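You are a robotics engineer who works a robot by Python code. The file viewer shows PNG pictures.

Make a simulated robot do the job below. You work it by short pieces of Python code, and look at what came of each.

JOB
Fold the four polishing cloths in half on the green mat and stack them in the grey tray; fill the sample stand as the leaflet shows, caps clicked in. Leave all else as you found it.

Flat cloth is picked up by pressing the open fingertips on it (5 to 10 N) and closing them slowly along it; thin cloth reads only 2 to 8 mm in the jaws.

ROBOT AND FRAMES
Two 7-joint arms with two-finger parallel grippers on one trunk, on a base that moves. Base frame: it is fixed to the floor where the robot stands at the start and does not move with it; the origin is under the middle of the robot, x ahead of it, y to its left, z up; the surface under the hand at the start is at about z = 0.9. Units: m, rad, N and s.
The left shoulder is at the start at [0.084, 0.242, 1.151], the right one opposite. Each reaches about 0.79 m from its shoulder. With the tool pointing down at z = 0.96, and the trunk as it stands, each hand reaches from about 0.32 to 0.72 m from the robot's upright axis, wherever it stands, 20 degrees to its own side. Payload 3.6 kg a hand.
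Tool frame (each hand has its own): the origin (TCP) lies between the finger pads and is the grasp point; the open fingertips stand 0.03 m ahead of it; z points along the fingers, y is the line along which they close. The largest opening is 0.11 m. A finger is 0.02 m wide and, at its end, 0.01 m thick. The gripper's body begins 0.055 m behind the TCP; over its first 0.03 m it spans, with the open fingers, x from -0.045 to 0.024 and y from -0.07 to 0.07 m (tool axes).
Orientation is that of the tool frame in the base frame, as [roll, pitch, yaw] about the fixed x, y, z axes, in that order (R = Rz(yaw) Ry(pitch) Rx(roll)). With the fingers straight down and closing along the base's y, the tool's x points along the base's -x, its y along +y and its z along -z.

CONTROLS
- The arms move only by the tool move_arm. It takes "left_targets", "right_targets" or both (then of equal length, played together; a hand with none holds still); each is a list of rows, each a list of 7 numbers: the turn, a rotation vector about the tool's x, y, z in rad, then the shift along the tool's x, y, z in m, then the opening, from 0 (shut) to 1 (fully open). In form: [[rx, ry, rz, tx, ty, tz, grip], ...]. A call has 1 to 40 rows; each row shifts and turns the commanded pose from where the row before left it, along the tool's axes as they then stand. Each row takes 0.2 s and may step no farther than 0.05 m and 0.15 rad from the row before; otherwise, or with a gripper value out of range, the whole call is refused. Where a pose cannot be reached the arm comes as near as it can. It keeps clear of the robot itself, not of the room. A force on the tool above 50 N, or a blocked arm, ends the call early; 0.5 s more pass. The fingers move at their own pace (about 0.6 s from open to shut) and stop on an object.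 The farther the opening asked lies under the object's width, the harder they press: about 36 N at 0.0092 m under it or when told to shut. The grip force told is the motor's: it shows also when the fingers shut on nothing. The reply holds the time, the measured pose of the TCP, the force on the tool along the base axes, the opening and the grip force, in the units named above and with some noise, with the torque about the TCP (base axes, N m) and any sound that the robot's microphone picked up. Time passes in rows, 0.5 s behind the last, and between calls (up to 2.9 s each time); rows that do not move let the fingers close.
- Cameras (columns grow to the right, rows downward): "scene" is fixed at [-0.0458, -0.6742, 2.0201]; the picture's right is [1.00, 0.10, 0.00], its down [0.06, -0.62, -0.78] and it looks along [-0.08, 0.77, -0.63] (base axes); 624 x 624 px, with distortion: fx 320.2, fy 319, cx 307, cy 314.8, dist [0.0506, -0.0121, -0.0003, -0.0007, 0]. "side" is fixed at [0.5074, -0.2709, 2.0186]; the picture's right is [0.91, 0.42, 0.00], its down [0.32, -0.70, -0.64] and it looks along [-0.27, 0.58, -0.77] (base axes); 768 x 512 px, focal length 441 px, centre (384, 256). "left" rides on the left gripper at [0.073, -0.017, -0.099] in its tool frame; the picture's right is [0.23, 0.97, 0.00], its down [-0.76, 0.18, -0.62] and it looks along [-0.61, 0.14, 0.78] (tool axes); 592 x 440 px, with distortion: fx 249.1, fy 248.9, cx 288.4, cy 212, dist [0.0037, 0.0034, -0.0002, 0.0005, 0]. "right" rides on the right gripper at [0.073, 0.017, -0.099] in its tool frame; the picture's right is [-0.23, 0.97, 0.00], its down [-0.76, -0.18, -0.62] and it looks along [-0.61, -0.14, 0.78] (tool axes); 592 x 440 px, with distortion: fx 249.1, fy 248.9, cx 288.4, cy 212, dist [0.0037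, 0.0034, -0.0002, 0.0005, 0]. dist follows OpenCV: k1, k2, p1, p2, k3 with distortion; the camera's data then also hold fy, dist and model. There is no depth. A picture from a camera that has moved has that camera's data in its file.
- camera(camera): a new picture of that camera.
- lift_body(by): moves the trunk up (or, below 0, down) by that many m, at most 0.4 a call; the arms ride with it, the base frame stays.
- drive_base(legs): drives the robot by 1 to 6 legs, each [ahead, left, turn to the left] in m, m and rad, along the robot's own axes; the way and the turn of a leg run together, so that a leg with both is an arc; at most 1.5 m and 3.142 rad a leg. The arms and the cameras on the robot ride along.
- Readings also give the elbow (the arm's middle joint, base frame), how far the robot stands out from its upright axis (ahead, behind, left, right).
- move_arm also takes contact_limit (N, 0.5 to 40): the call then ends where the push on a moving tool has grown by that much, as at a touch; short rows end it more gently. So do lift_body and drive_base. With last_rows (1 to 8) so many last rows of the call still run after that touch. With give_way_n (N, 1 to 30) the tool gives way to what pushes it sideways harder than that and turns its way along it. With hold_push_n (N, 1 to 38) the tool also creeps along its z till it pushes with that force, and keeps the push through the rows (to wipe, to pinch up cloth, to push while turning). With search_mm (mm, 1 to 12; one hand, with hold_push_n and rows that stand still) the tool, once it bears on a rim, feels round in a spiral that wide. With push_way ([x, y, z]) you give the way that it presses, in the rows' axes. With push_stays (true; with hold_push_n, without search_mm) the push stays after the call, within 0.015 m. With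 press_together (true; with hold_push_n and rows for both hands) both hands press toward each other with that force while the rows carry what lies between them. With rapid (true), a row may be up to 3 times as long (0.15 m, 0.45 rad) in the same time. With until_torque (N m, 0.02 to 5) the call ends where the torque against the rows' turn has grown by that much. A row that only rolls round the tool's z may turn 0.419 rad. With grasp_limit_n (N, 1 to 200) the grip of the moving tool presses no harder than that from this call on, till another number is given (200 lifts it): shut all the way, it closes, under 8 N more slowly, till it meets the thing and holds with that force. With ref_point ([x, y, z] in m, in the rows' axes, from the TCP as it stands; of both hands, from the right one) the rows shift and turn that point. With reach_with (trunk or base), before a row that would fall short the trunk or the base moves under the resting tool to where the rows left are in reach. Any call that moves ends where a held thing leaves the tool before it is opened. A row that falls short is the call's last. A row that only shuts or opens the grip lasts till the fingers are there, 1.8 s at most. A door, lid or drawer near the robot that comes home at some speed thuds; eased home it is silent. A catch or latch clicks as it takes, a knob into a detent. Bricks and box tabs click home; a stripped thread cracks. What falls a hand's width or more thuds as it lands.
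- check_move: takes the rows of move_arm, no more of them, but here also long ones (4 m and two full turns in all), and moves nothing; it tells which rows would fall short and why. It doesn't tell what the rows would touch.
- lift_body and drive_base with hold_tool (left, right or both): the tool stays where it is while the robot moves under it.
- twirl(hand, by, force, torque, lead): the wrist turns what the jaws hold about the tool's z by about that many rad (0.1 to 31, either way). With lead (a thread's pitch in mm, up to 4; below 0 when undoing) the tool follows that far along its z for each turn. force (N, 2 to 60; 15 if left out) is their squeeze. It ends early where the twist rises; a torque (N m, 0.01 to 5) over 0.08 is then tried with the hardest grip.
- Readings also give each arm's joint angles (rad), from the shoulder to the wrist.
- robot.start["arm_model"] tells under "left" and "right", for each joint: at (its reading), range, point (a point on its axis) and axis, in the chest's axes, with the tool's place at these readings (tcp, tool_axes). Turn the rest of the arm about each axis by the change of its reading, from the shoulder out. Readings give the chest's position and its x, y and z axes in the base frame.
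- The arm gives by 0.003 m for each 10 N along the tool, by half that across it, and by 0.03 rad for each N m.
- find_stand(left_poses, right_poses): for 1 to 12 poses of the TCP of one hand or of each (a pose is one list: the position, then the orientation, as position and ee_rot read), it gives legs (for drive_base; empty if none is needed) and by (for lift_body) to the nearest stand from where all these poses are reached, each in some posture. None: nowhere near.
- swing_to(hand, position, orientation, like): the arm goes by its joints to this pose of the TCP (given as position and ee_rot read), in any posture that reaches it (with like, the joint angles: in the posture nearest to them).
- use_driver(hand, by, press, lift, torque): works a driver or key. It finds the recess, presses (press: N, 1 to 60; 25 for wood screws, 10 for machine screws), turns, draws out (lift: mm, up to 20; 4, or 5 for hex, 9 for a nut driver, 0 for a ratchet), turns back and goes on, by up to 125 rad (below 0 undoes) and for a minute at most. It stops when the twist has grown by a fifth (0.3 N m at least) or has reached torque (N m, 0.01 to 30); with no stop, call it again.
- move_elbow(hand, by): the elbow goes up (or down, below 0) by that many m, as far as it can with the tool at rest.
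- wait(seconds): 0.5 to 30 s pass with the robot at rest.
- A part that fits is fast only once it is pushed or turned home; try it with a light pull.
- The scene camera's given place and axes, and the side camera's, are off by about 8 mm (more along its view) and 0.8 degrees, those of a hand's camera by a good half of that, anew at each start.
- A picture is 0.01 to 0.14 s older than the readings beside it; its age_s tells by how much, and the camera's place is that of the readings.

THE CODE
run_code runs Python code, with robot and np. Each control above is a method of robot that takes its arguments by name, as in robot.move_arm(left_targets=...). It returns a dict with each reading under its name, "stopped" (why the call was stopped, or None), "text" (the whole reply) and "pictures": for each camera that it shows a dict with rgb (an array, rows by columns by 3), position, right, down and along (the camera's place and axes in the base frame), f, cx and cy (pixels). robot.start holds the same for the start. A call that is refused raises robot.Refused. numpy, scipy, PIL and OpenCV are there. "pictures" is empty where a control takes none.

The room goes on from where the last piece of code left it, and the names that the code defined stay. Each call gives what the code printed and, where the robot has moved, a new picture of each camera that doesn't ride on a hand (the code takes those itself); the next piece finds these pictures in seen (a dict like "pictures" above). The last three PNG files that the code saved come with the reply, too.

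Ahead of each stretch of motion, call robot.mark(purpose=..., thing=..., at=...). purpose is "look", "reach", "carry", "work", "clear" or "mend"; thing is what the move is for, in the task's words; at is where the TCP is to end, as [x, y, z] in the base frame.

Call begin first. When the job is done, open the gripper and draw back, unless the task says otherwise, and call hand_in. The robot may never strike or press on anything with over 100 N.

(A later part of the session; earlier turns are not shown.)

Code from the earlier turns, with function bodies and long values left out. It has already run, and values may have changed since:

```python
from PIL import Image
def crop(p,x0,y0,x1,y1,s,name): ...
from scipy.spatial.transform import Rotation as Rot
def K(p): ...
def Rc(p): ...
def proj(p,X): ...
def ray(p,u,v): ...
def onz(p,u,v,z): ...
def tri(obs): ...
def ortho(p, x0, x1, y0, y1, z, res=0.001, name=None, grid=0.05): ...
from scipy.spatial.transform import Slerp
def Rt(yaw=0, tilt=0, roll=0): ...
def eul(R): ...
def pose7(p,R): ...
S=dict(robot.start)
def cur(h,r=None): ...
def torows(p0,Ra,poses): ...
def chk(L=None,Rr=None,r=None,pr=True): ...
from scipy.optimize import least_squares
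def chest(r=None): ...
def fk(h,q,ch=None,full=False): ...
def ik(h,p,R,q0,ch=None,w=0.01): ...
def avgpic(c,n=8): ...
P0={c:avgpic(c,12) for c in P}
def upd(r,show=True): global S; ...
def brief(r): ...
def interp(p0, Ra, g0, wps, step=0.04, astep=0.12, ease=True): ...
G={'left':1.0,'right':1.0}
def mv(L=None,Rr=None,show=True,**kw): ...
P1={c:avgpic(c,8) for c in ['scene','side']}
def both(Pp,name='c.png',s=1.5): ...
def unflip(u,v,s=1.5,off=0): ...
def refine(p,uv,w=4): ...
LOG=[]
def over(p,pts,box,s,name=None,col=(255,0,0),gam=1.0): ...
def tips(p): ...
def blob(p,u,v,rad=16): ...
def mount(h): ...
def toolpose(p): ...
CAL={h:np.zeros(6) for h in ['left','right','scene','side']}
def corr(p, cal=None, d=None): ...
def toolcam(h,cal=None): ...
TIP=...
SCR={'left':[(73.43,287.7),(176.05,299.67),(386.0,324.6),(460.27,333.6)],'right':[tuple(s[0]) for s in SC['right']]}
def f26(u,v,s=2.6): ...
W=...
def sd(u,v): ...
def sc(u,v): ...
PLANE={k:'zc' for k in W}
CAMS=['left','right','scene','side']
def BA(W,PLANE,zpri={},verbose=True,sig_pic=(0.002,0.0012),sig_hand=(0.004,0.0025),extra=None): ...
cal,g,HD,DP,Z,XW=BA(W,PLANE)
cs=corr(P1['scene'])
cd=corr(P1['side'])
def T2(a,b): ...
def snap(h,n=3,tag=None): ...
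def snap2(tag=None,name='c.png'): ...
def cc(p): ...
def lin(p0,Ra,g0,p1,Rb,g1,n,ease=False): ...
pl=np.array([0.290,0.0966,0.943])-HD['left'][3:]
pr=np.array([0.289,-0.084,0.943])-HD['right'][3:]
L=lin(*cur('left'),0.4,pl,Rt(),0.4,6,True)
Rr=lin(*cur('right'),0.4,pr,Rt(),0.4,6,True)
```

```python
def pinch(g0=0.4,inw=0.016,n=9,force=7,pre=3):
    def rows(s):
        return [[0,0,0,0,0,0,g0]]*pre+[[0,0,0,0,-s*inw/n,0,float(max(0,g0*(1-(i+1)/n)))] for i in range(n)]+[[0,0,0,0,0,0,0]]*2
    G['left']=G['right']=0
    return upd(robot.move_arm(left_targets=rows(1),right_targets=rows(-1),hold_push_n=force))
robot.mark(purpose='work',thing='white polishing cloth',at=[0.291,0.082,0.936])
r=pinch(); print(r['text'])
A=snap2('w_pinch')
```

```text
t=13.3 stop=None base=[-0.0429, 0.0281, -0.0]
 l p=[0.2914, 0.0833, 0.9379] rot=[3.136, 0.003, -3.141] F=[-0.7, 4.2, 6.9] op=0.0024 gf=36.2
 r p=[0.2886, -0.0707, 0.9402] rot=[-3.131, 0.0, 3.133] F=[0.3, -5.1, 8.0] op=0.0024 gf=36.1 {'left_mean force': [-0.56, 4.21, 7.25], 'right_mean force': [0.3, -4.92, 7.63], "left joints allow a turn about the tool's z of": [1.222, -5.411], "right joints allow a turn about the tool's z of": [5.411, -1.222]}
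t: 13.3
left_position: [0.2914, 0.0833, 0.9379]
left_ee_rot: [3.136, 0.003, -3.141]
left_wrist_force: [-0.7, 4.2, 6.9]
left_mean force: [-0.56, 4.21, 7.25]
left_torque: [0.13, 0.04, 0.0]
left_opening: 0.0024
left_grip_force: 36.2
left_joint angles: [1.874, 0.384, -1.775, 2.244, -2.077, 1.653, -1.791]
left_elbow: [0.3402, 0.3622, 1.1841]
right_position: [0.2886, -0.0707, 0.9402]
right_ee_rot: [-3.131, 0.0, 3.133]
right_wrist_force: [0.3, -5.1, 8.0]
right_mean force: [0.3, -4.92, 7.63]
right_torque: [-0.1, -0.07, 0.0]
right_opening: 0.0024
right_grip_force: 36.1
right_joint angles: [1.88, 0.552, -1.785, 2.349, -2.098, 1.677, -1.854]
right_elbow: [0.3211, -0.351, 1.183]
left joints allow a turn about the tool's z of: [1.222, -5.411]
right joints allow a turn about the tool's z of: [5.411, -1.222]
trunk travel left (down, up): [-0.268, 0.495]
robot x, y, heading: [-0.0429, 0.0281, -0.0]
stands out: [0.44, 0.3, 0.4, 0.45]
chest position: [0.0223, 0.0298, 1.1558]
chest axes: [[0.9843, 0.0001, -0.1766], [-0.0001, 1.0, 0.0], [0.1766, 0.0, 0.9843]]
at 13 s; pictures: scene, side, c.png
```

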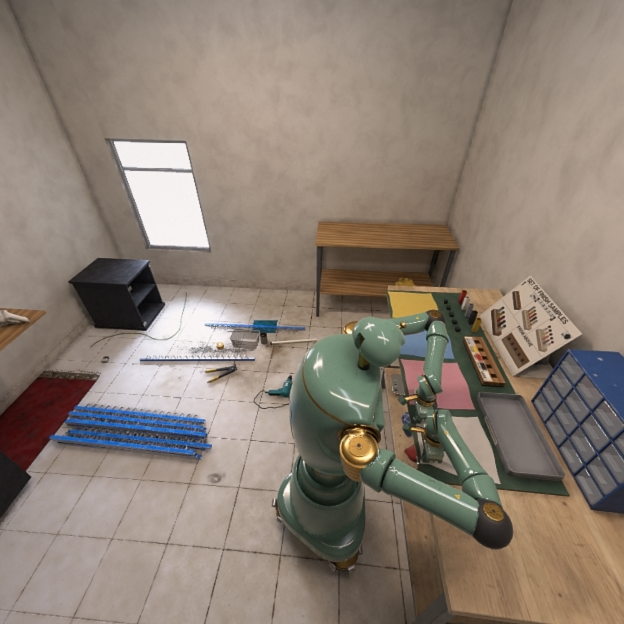

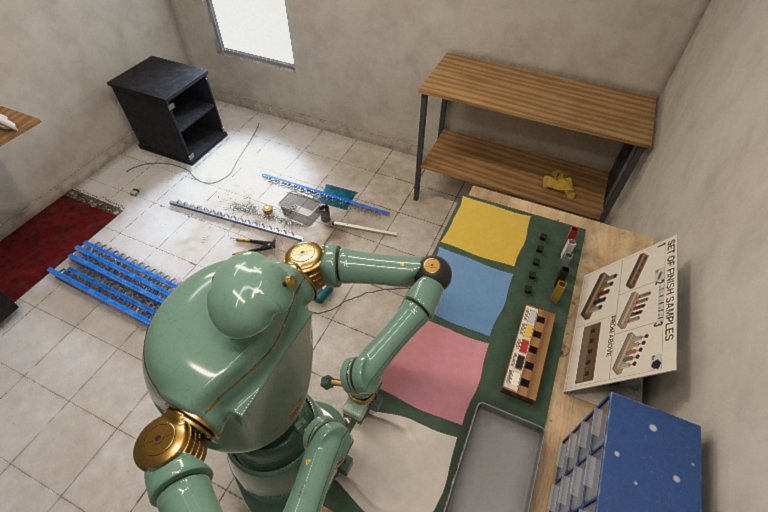

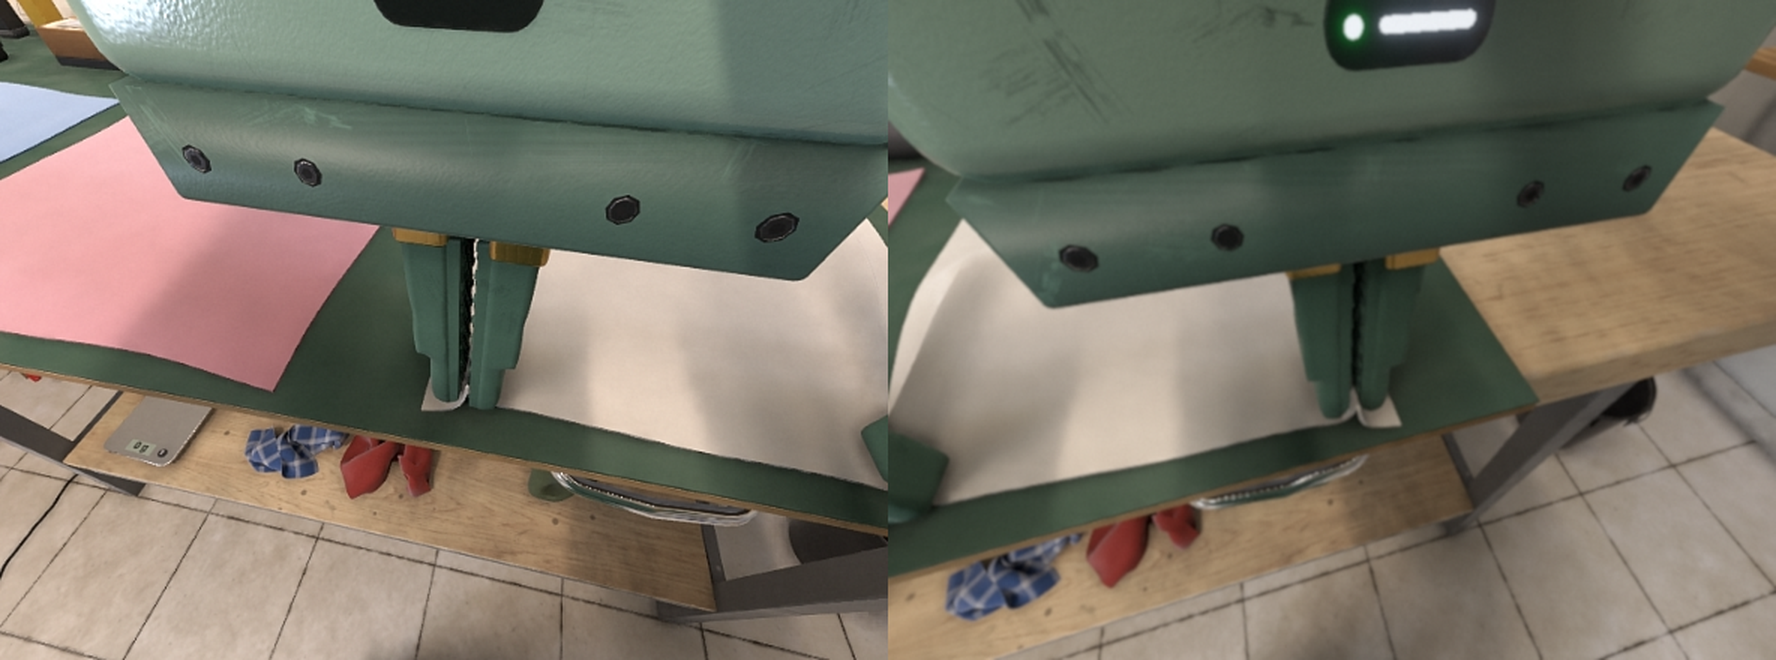

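```python
def tcp(tip,R): return np.array(tip,float)-0.03*R[:,2]
def tipof(h): p,R=cur(h); return p+0.03*R[:,2]
def arc(t0,t1,hgt,ss,tilt1,tilt0=0,g=0):
    out=[]
    for s in ss:
        u=0.5-0.5*np.cos(np.pi*s); R=Rt(0,tilt0+(tilt1-tilt0)*u)
        u2=0.75*u+0.25*s
        t=np.array(t0)+(np.array(t1)-t0)*u2; t[2]+=hgt*np.sin(np.pi*s)
        out.append((tcp(t,R),R,g))
    return out
tl0,tr0=tipof('left'),tipof('right')
tl1=np.array([0.518,tl0[1]-0.003,0.918]); tr1=np.array([0.516,tr0[1]-0.003,0.920])
ss=np.linspace(0,1,19)[1:]
FL=arc(tl0,tl1,0.085,ss,-15);FR=arc(tr0,tr1,0.085,ss,-15)
chk(FL,FR)
robot.mark(purpose='work',thing='white polishing cloth',at=FL[-1][0].tolist())
r=mv(FL[:15],FR[:15])
A=snap2('w_arc')
P3={c:avgpic(c,3) for c in ['scene','side']}
for c in P3:P3[c]['h']=c
crop(P3['side'],300,350,540,512,5,'a.png');crop(P3['scene'],390,370,570,500,6,'b.png')
```

```text
every row is in reach
t=16.9 stop=None base=[-0.0429, 0.0282, -0.0]
 l p=[0.5044, 0.0806, 0.9867] rot=[-3.136, -0.244, 3.142] F=[0.5, -0.4, -0.2] op=0.0024 gf=36.4
 r p=[0.5019, -0.0725, 0.9897] rot=[3.129, -0.236, -3.138] F=[-0.4, 0.1, 0.3] op=0.0024 gf=36.3 {"left joints allow a turn about the tool's z of": [0.0, -6.283], "right joints allow a turn about the tool's z of": [6.283, 0.0]}
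at 17 s; pictures: scene, side, c.png, a.png, b.png
```

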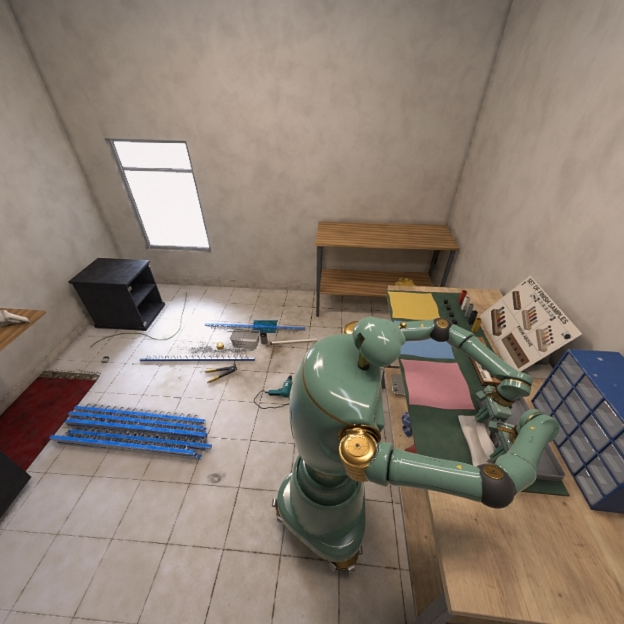

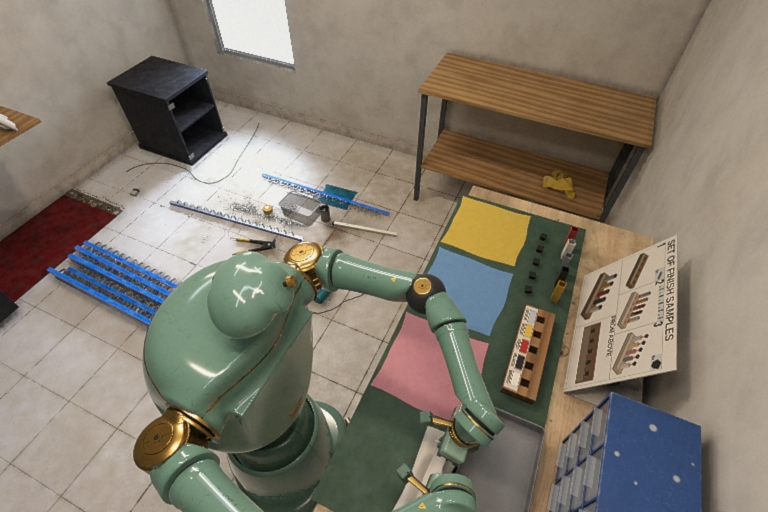

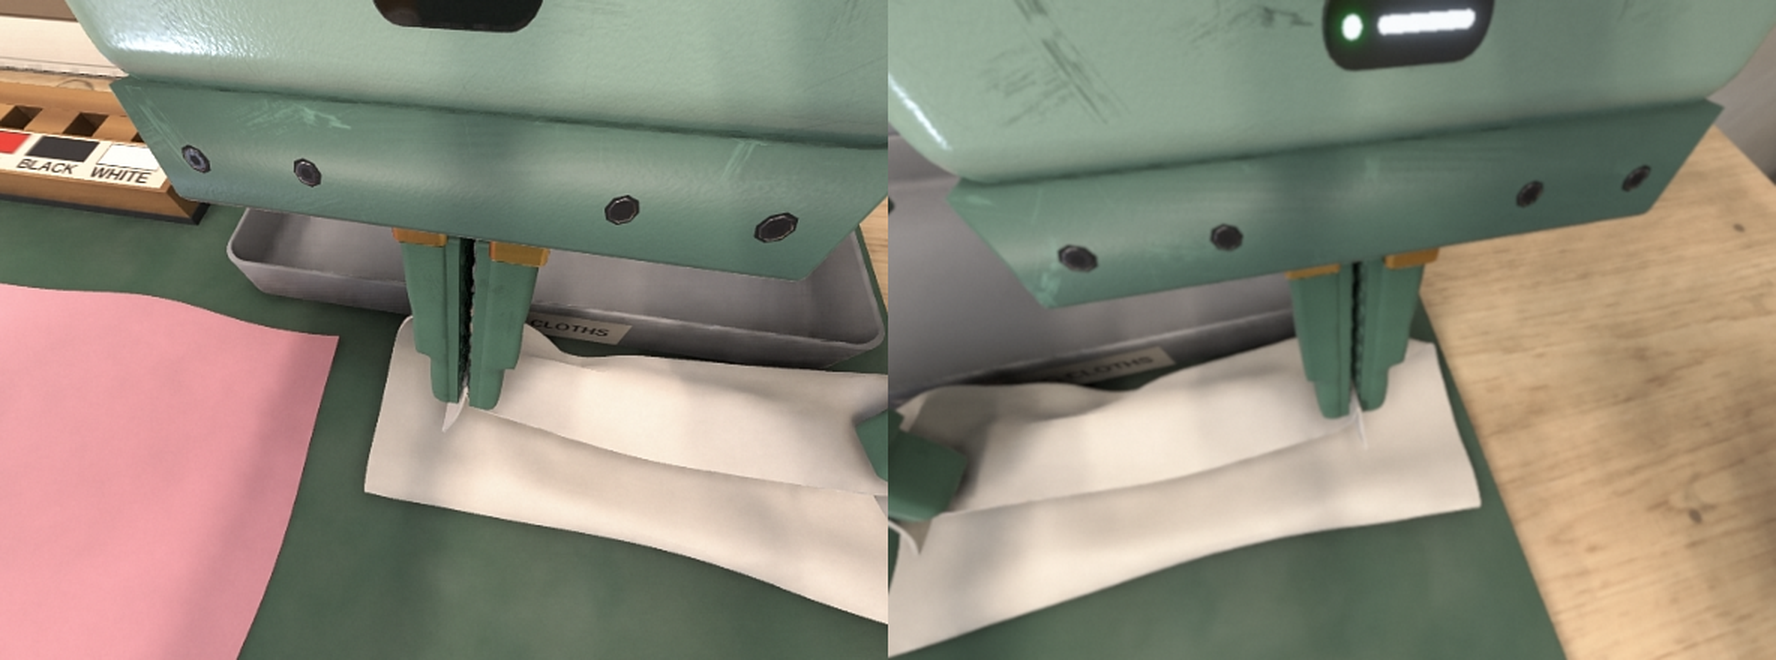

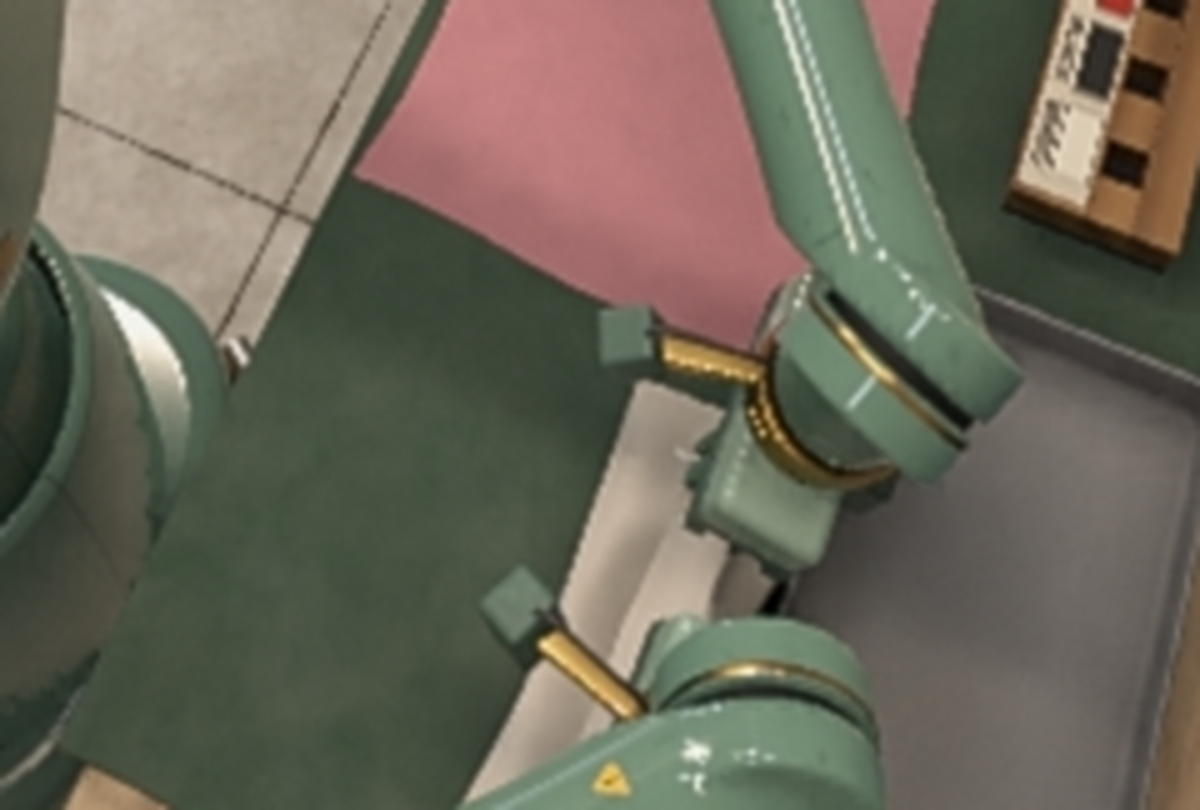

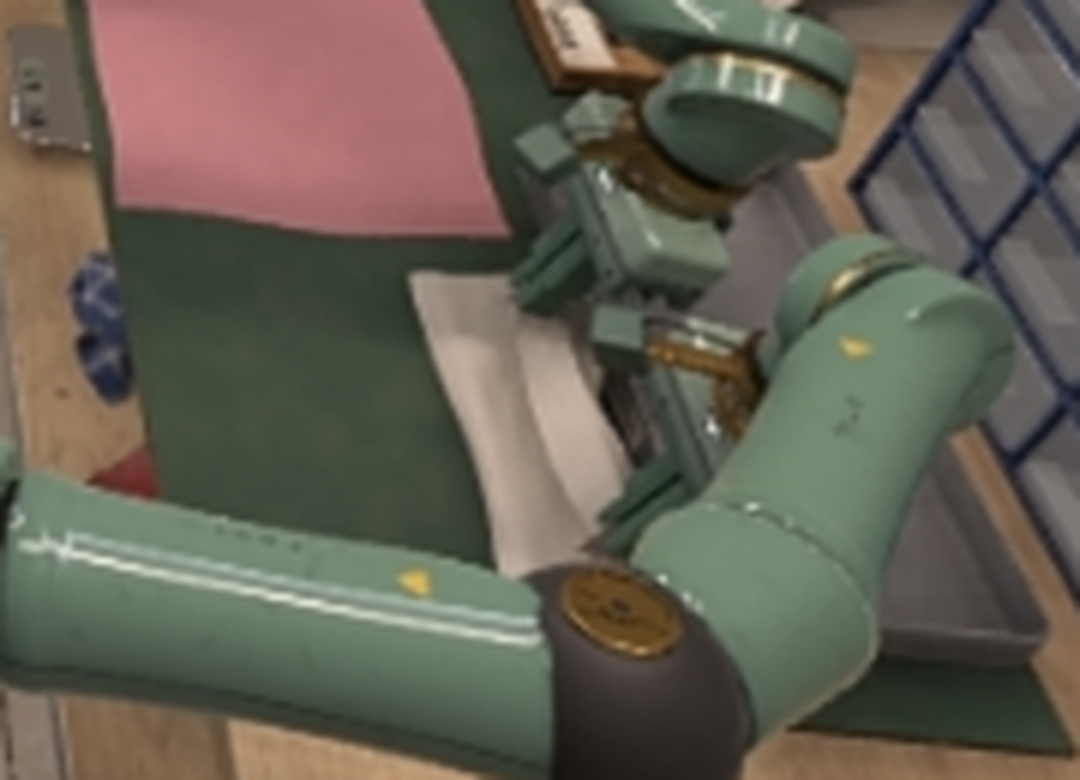

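```python
def up(p,box,s,name,gam=1):
    # rotated 180 crop; box in rotated-picture pixels
    a=p['rgb'][::-1,::-1]
    q={'rgb':np.ascontiguousarray(a)}
    return over(q,[],box,s,name,gam=gam)
up(A['left'],(180,170,592,440),4,'a.png',1.5);up(A['right'],(0,170,440,440),4,'b.png',1.5)
im=np.vstack([ortho(cc(A['left']),0.38,0.62,-0.16,0.2,0.91,0.0005,'t1.png'),ortho(cc(A['right']),0.38,0.62,-0.16,0.2,0.91,0.0005,'t2.png')])
Image.fromarray(np.vstack([np.array(Image.open('t1.png')),np.array(Image.open('t2.png'))])).save('c.png')
print(S['left_joint angles'],S['right_joint angles'],tipof('left'),tipof('right'))
```

```text
[1.941, 0.145, -1.864, 1.098, -1.703, 1.92, -2.871] [1.958, 0.304, -1.859, 1.237, -1.733, 1.911, -2.887] [0.4971526  0.08042927 0.95758907] [ 0.49488478 -0.07214743  0.96053388]
at 17 s; pictures: t1.png, t2.png, c.png
```

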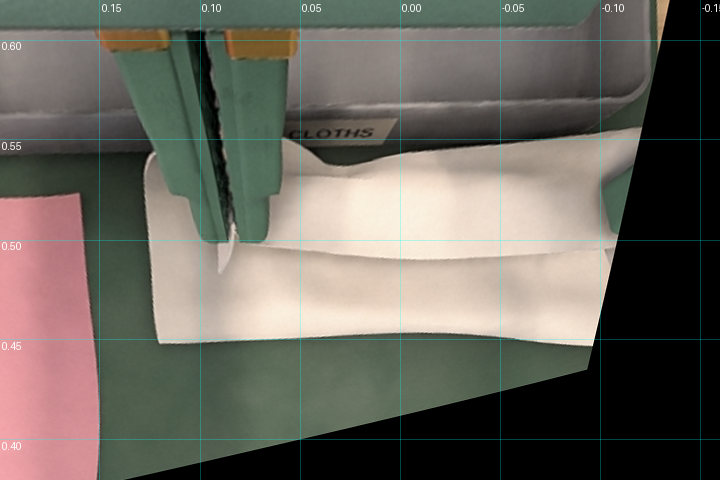

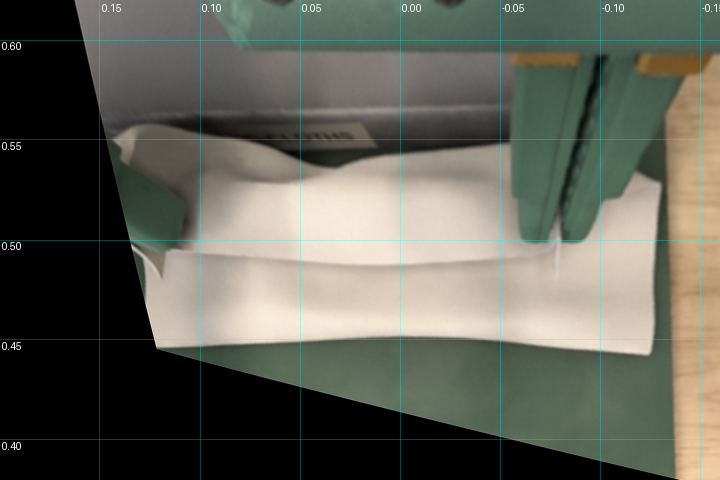

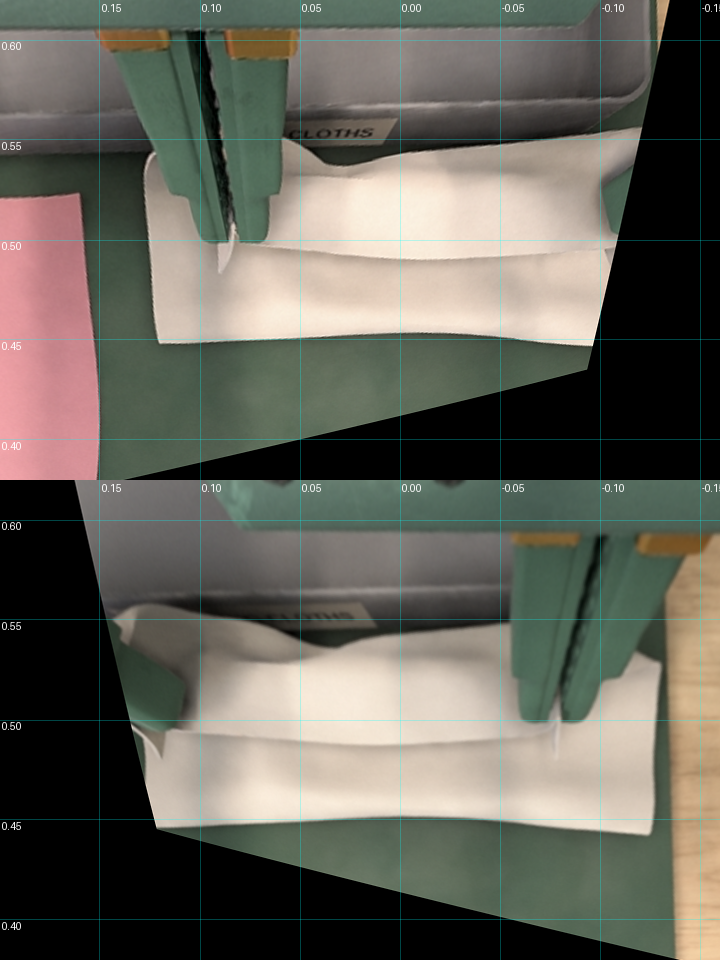

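View /workdir/runs/start0/a.png

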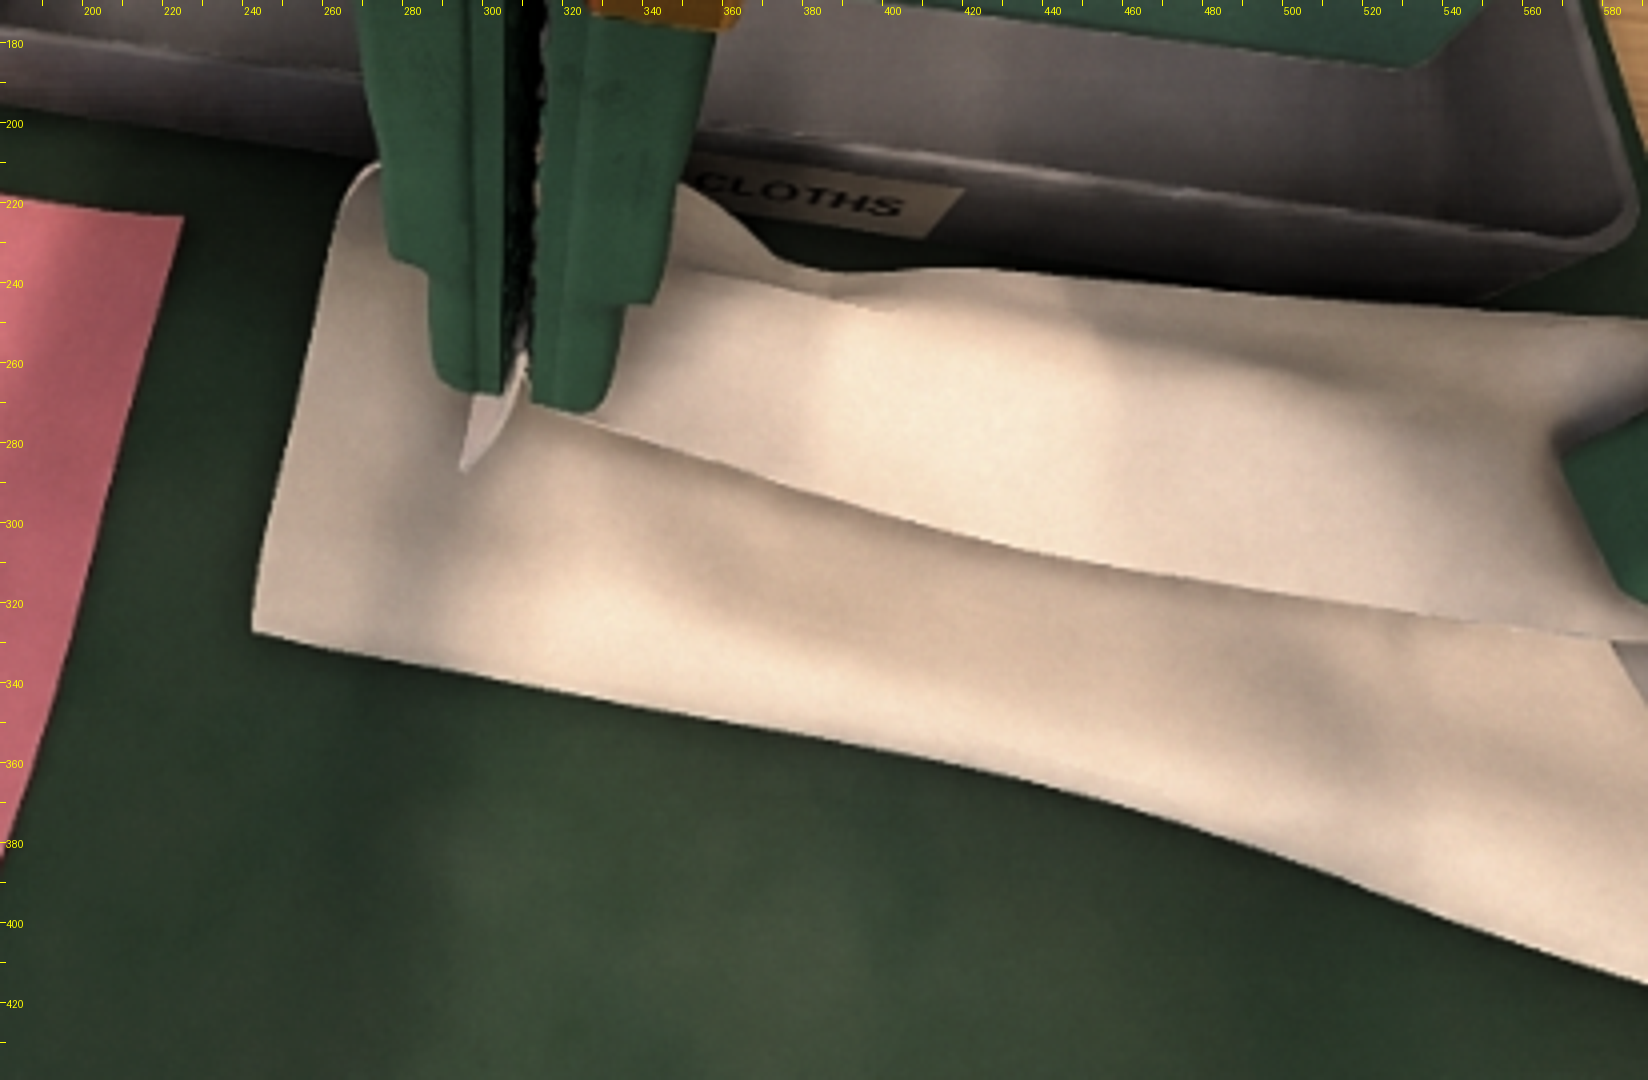

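View /workdir/runs/start0/b.png

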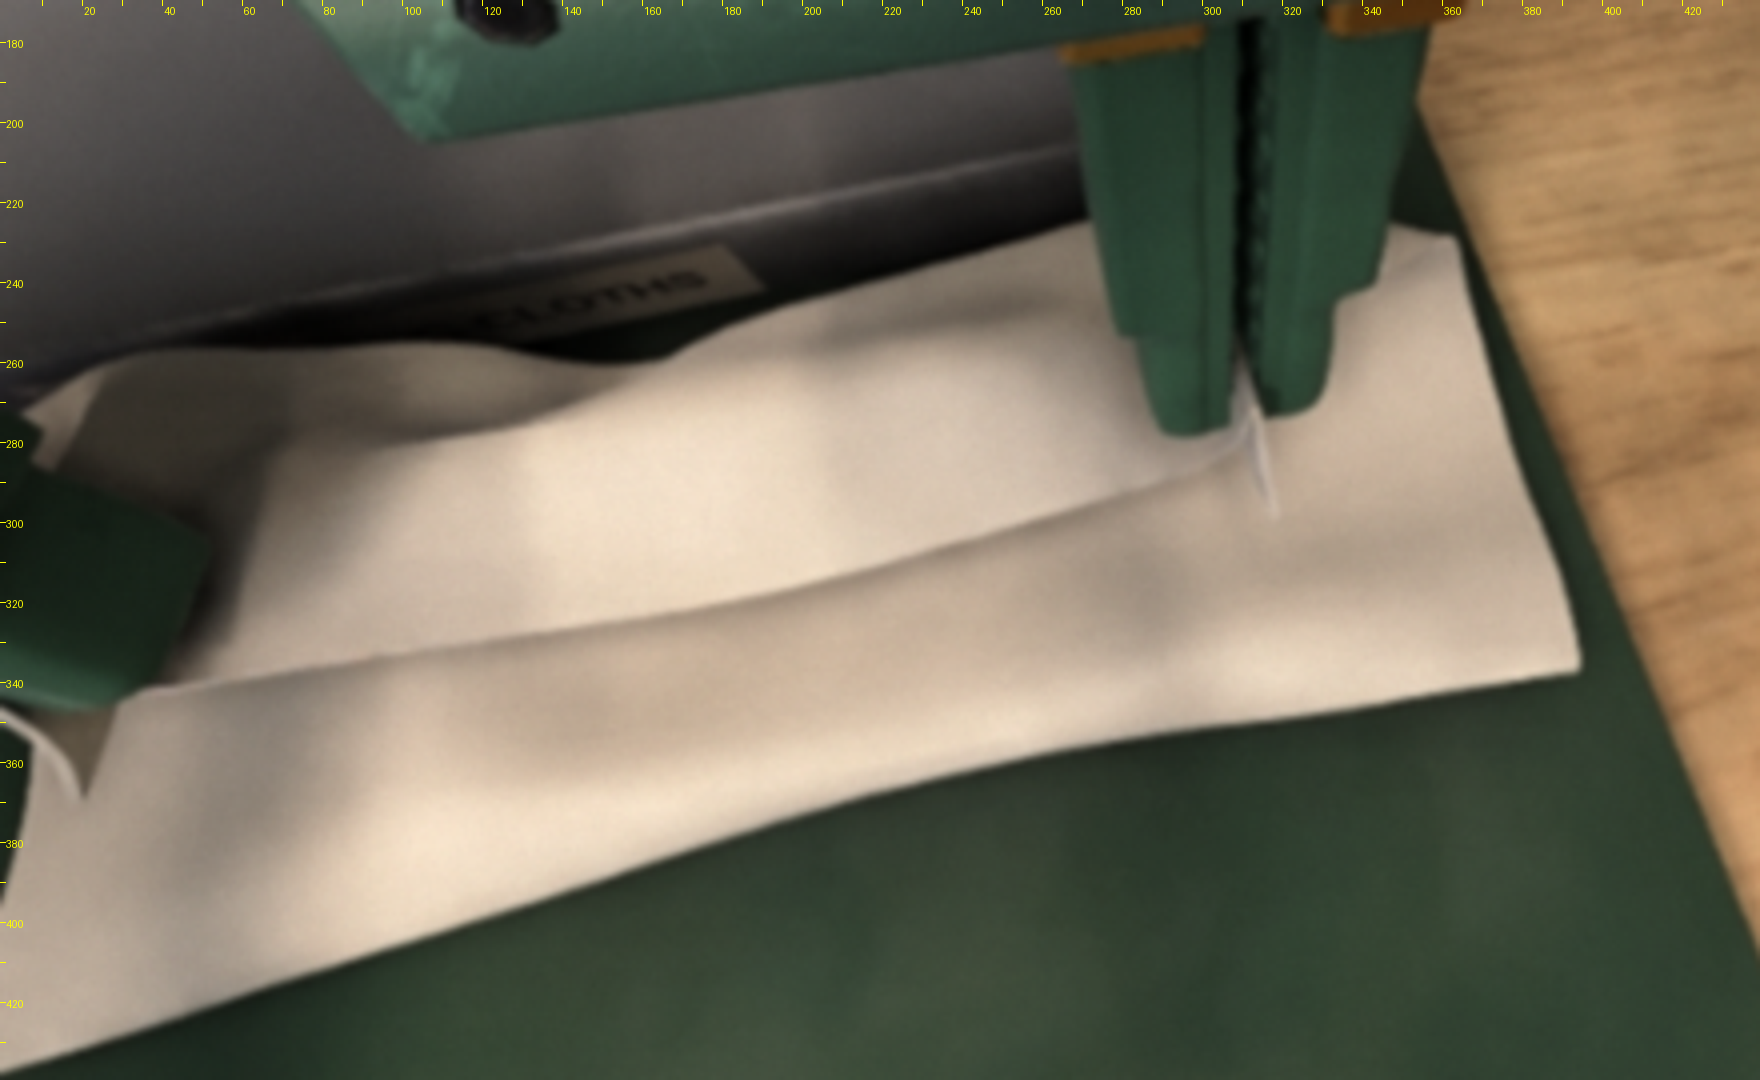

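```python
from scipy.interpolate import CubicSpline
def smooth(tips_,Rs,gs,n,ease=True):
    # spline through tip waypoints, eased in time
    T=np.array(tips_,float); d=np.r_[0,np.cumsum(np.linalg.norm(np.diff(T,axis=0),axis=1)+1e-4)]; d/=d[-1]
    from scipy.interpolate import PchipInterpolator
    sp=PchipInterpolator(d,T); sl=Slerp(d,Rot.from_matrix(np.array(Rs))); out=[]
    for i in range(1,n+1):
        s=i/n
        if ease: s=s-0.7*np.sin(2*np.pi*s)/(2*np.pi)
        s=min(1,max(0,s)); R=sl(s).as_matrix(); out.append((tcp(sp(s),R),R,float(np.clip(np.interp(s,d,gs),0,1))))
    return out
def go2(wl,wr,n,check=True,**kw):
    # waypoints: (tip,R,g)
    o={}
    for h,w in(('left',wl),('right',wr)):
        o[h]=smooth([tipof(h)]+[a[0] for a in w],[cur(h)[1]]+[a[1] for a in w],[G[h]]+[a[2] for a in w],n) if w else None
    if check:
        c=chk(o['left'],o['right'],pr=False)
        if 'every row' not in c['text']: print(c['text']); return None
    return mv(o['left'],o['right'],**kw)
yl,yr=0.0805,-0.0725
robot.mark(purpose='mend',thing='white polishing cloth',at=[0.335,yl,1.18])
r=go2([([0.42,yl,1.06],Rt(0,-12),0),([0.33,yl,1.15],Rt(0,-10),0)],[([0.418,yr,1.062],Rt(0,-12),0),([0.328,yr,1.152],Rt(0,-10),0)],13)
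def fixed(box_side=(300,350,540,512),box_scene=(390,370,570,500),n=3):
    Q={c:avgpic(c,n) for c in ['scene','side']}
    for c in Q:Q[c]['h']=c
    a=over(Q['side'],[],box_side,4.5);b=over(Q['scene'],[],box_scene,5)
    im=Image.new('RGB',(a.width+b.width,max(a.height,b.height))); im.paste(a,(0,0)); im.paste(b,(a.width,0)); im.save('a.png'); return Q
A=snap2('w_hang'); Q=fixed(box_scene=(380,350,560,500))
```

```text
t=20.0 stop=None base=[-0.0429, 0.0282, -0.0]
 l p=[0.3358, 0.08, 1.1796] rot=[3.138, -0.176, 3.142] F=[0.5, -0.4, -0.2] op=0.0024 gf=36.2
 r p=[0.334, -0.0729, 1.1818] rot=[-3.14, -0.18, -3.14] F=[-0.5, -0.1, 0.0] op=0.0024 gf=36.2 {"left joints allow a turn about the tool's z of": [0.524, -5.411], "right joints allow a turn about the tool's z of": [5.585, -0.349]}
at 22 s; pictures: scene, side, c.png, a.png
```

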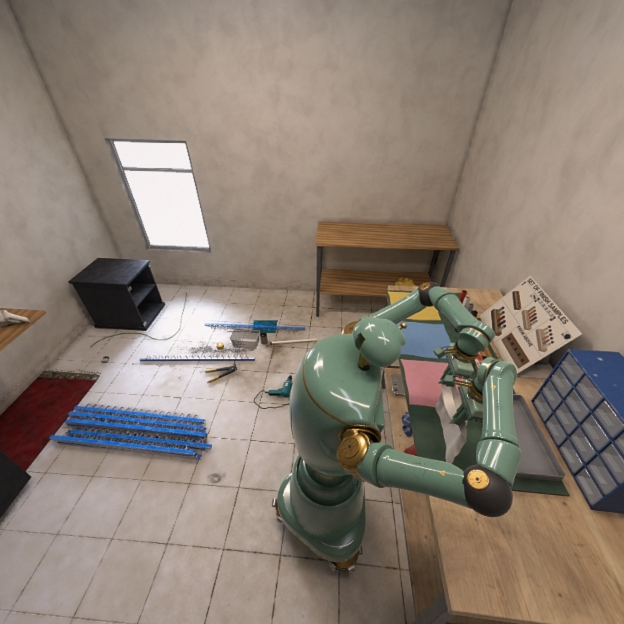

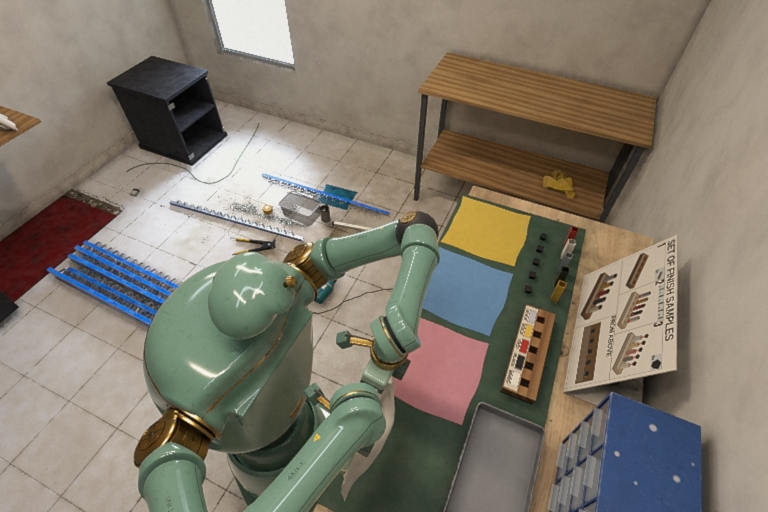

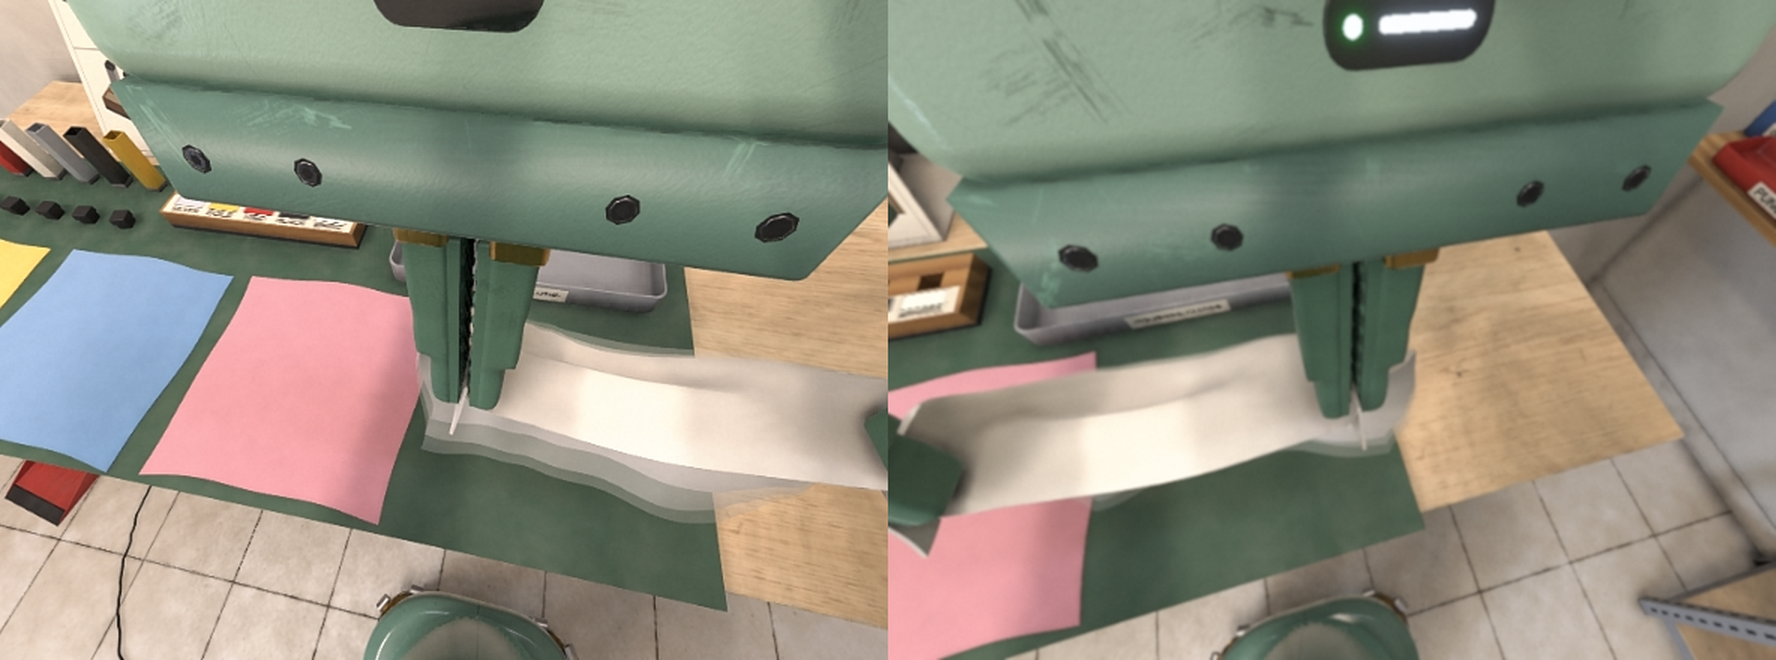

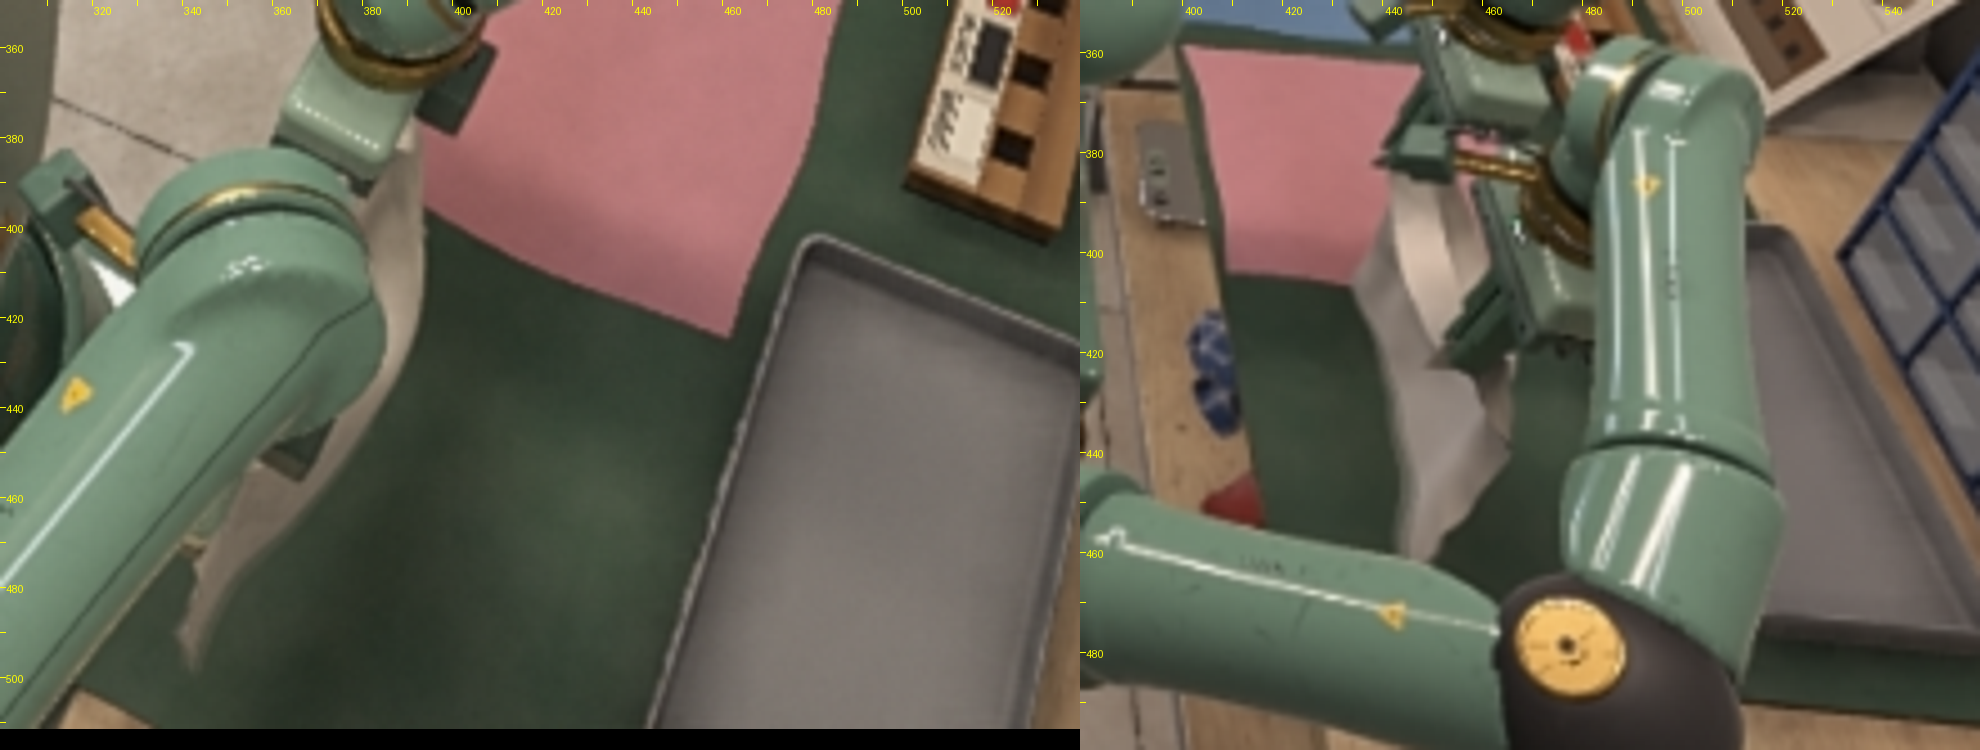

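```python
A={h:snap(h,1) for h in('left','right')}; both(A); Q=fixed(box_scene=(380,350,560,500),n=1)
print(tri([(corr(Q['side']),342,498),(corr(Q['scene']),447,463)]))
```

```text
(array([ 0.34198233, -0.11878707,  0.98002656]), [array([-0.4, -2.7]), array([1.2, 1.5])])
at 24 s; pictures: c.png, a.png
```

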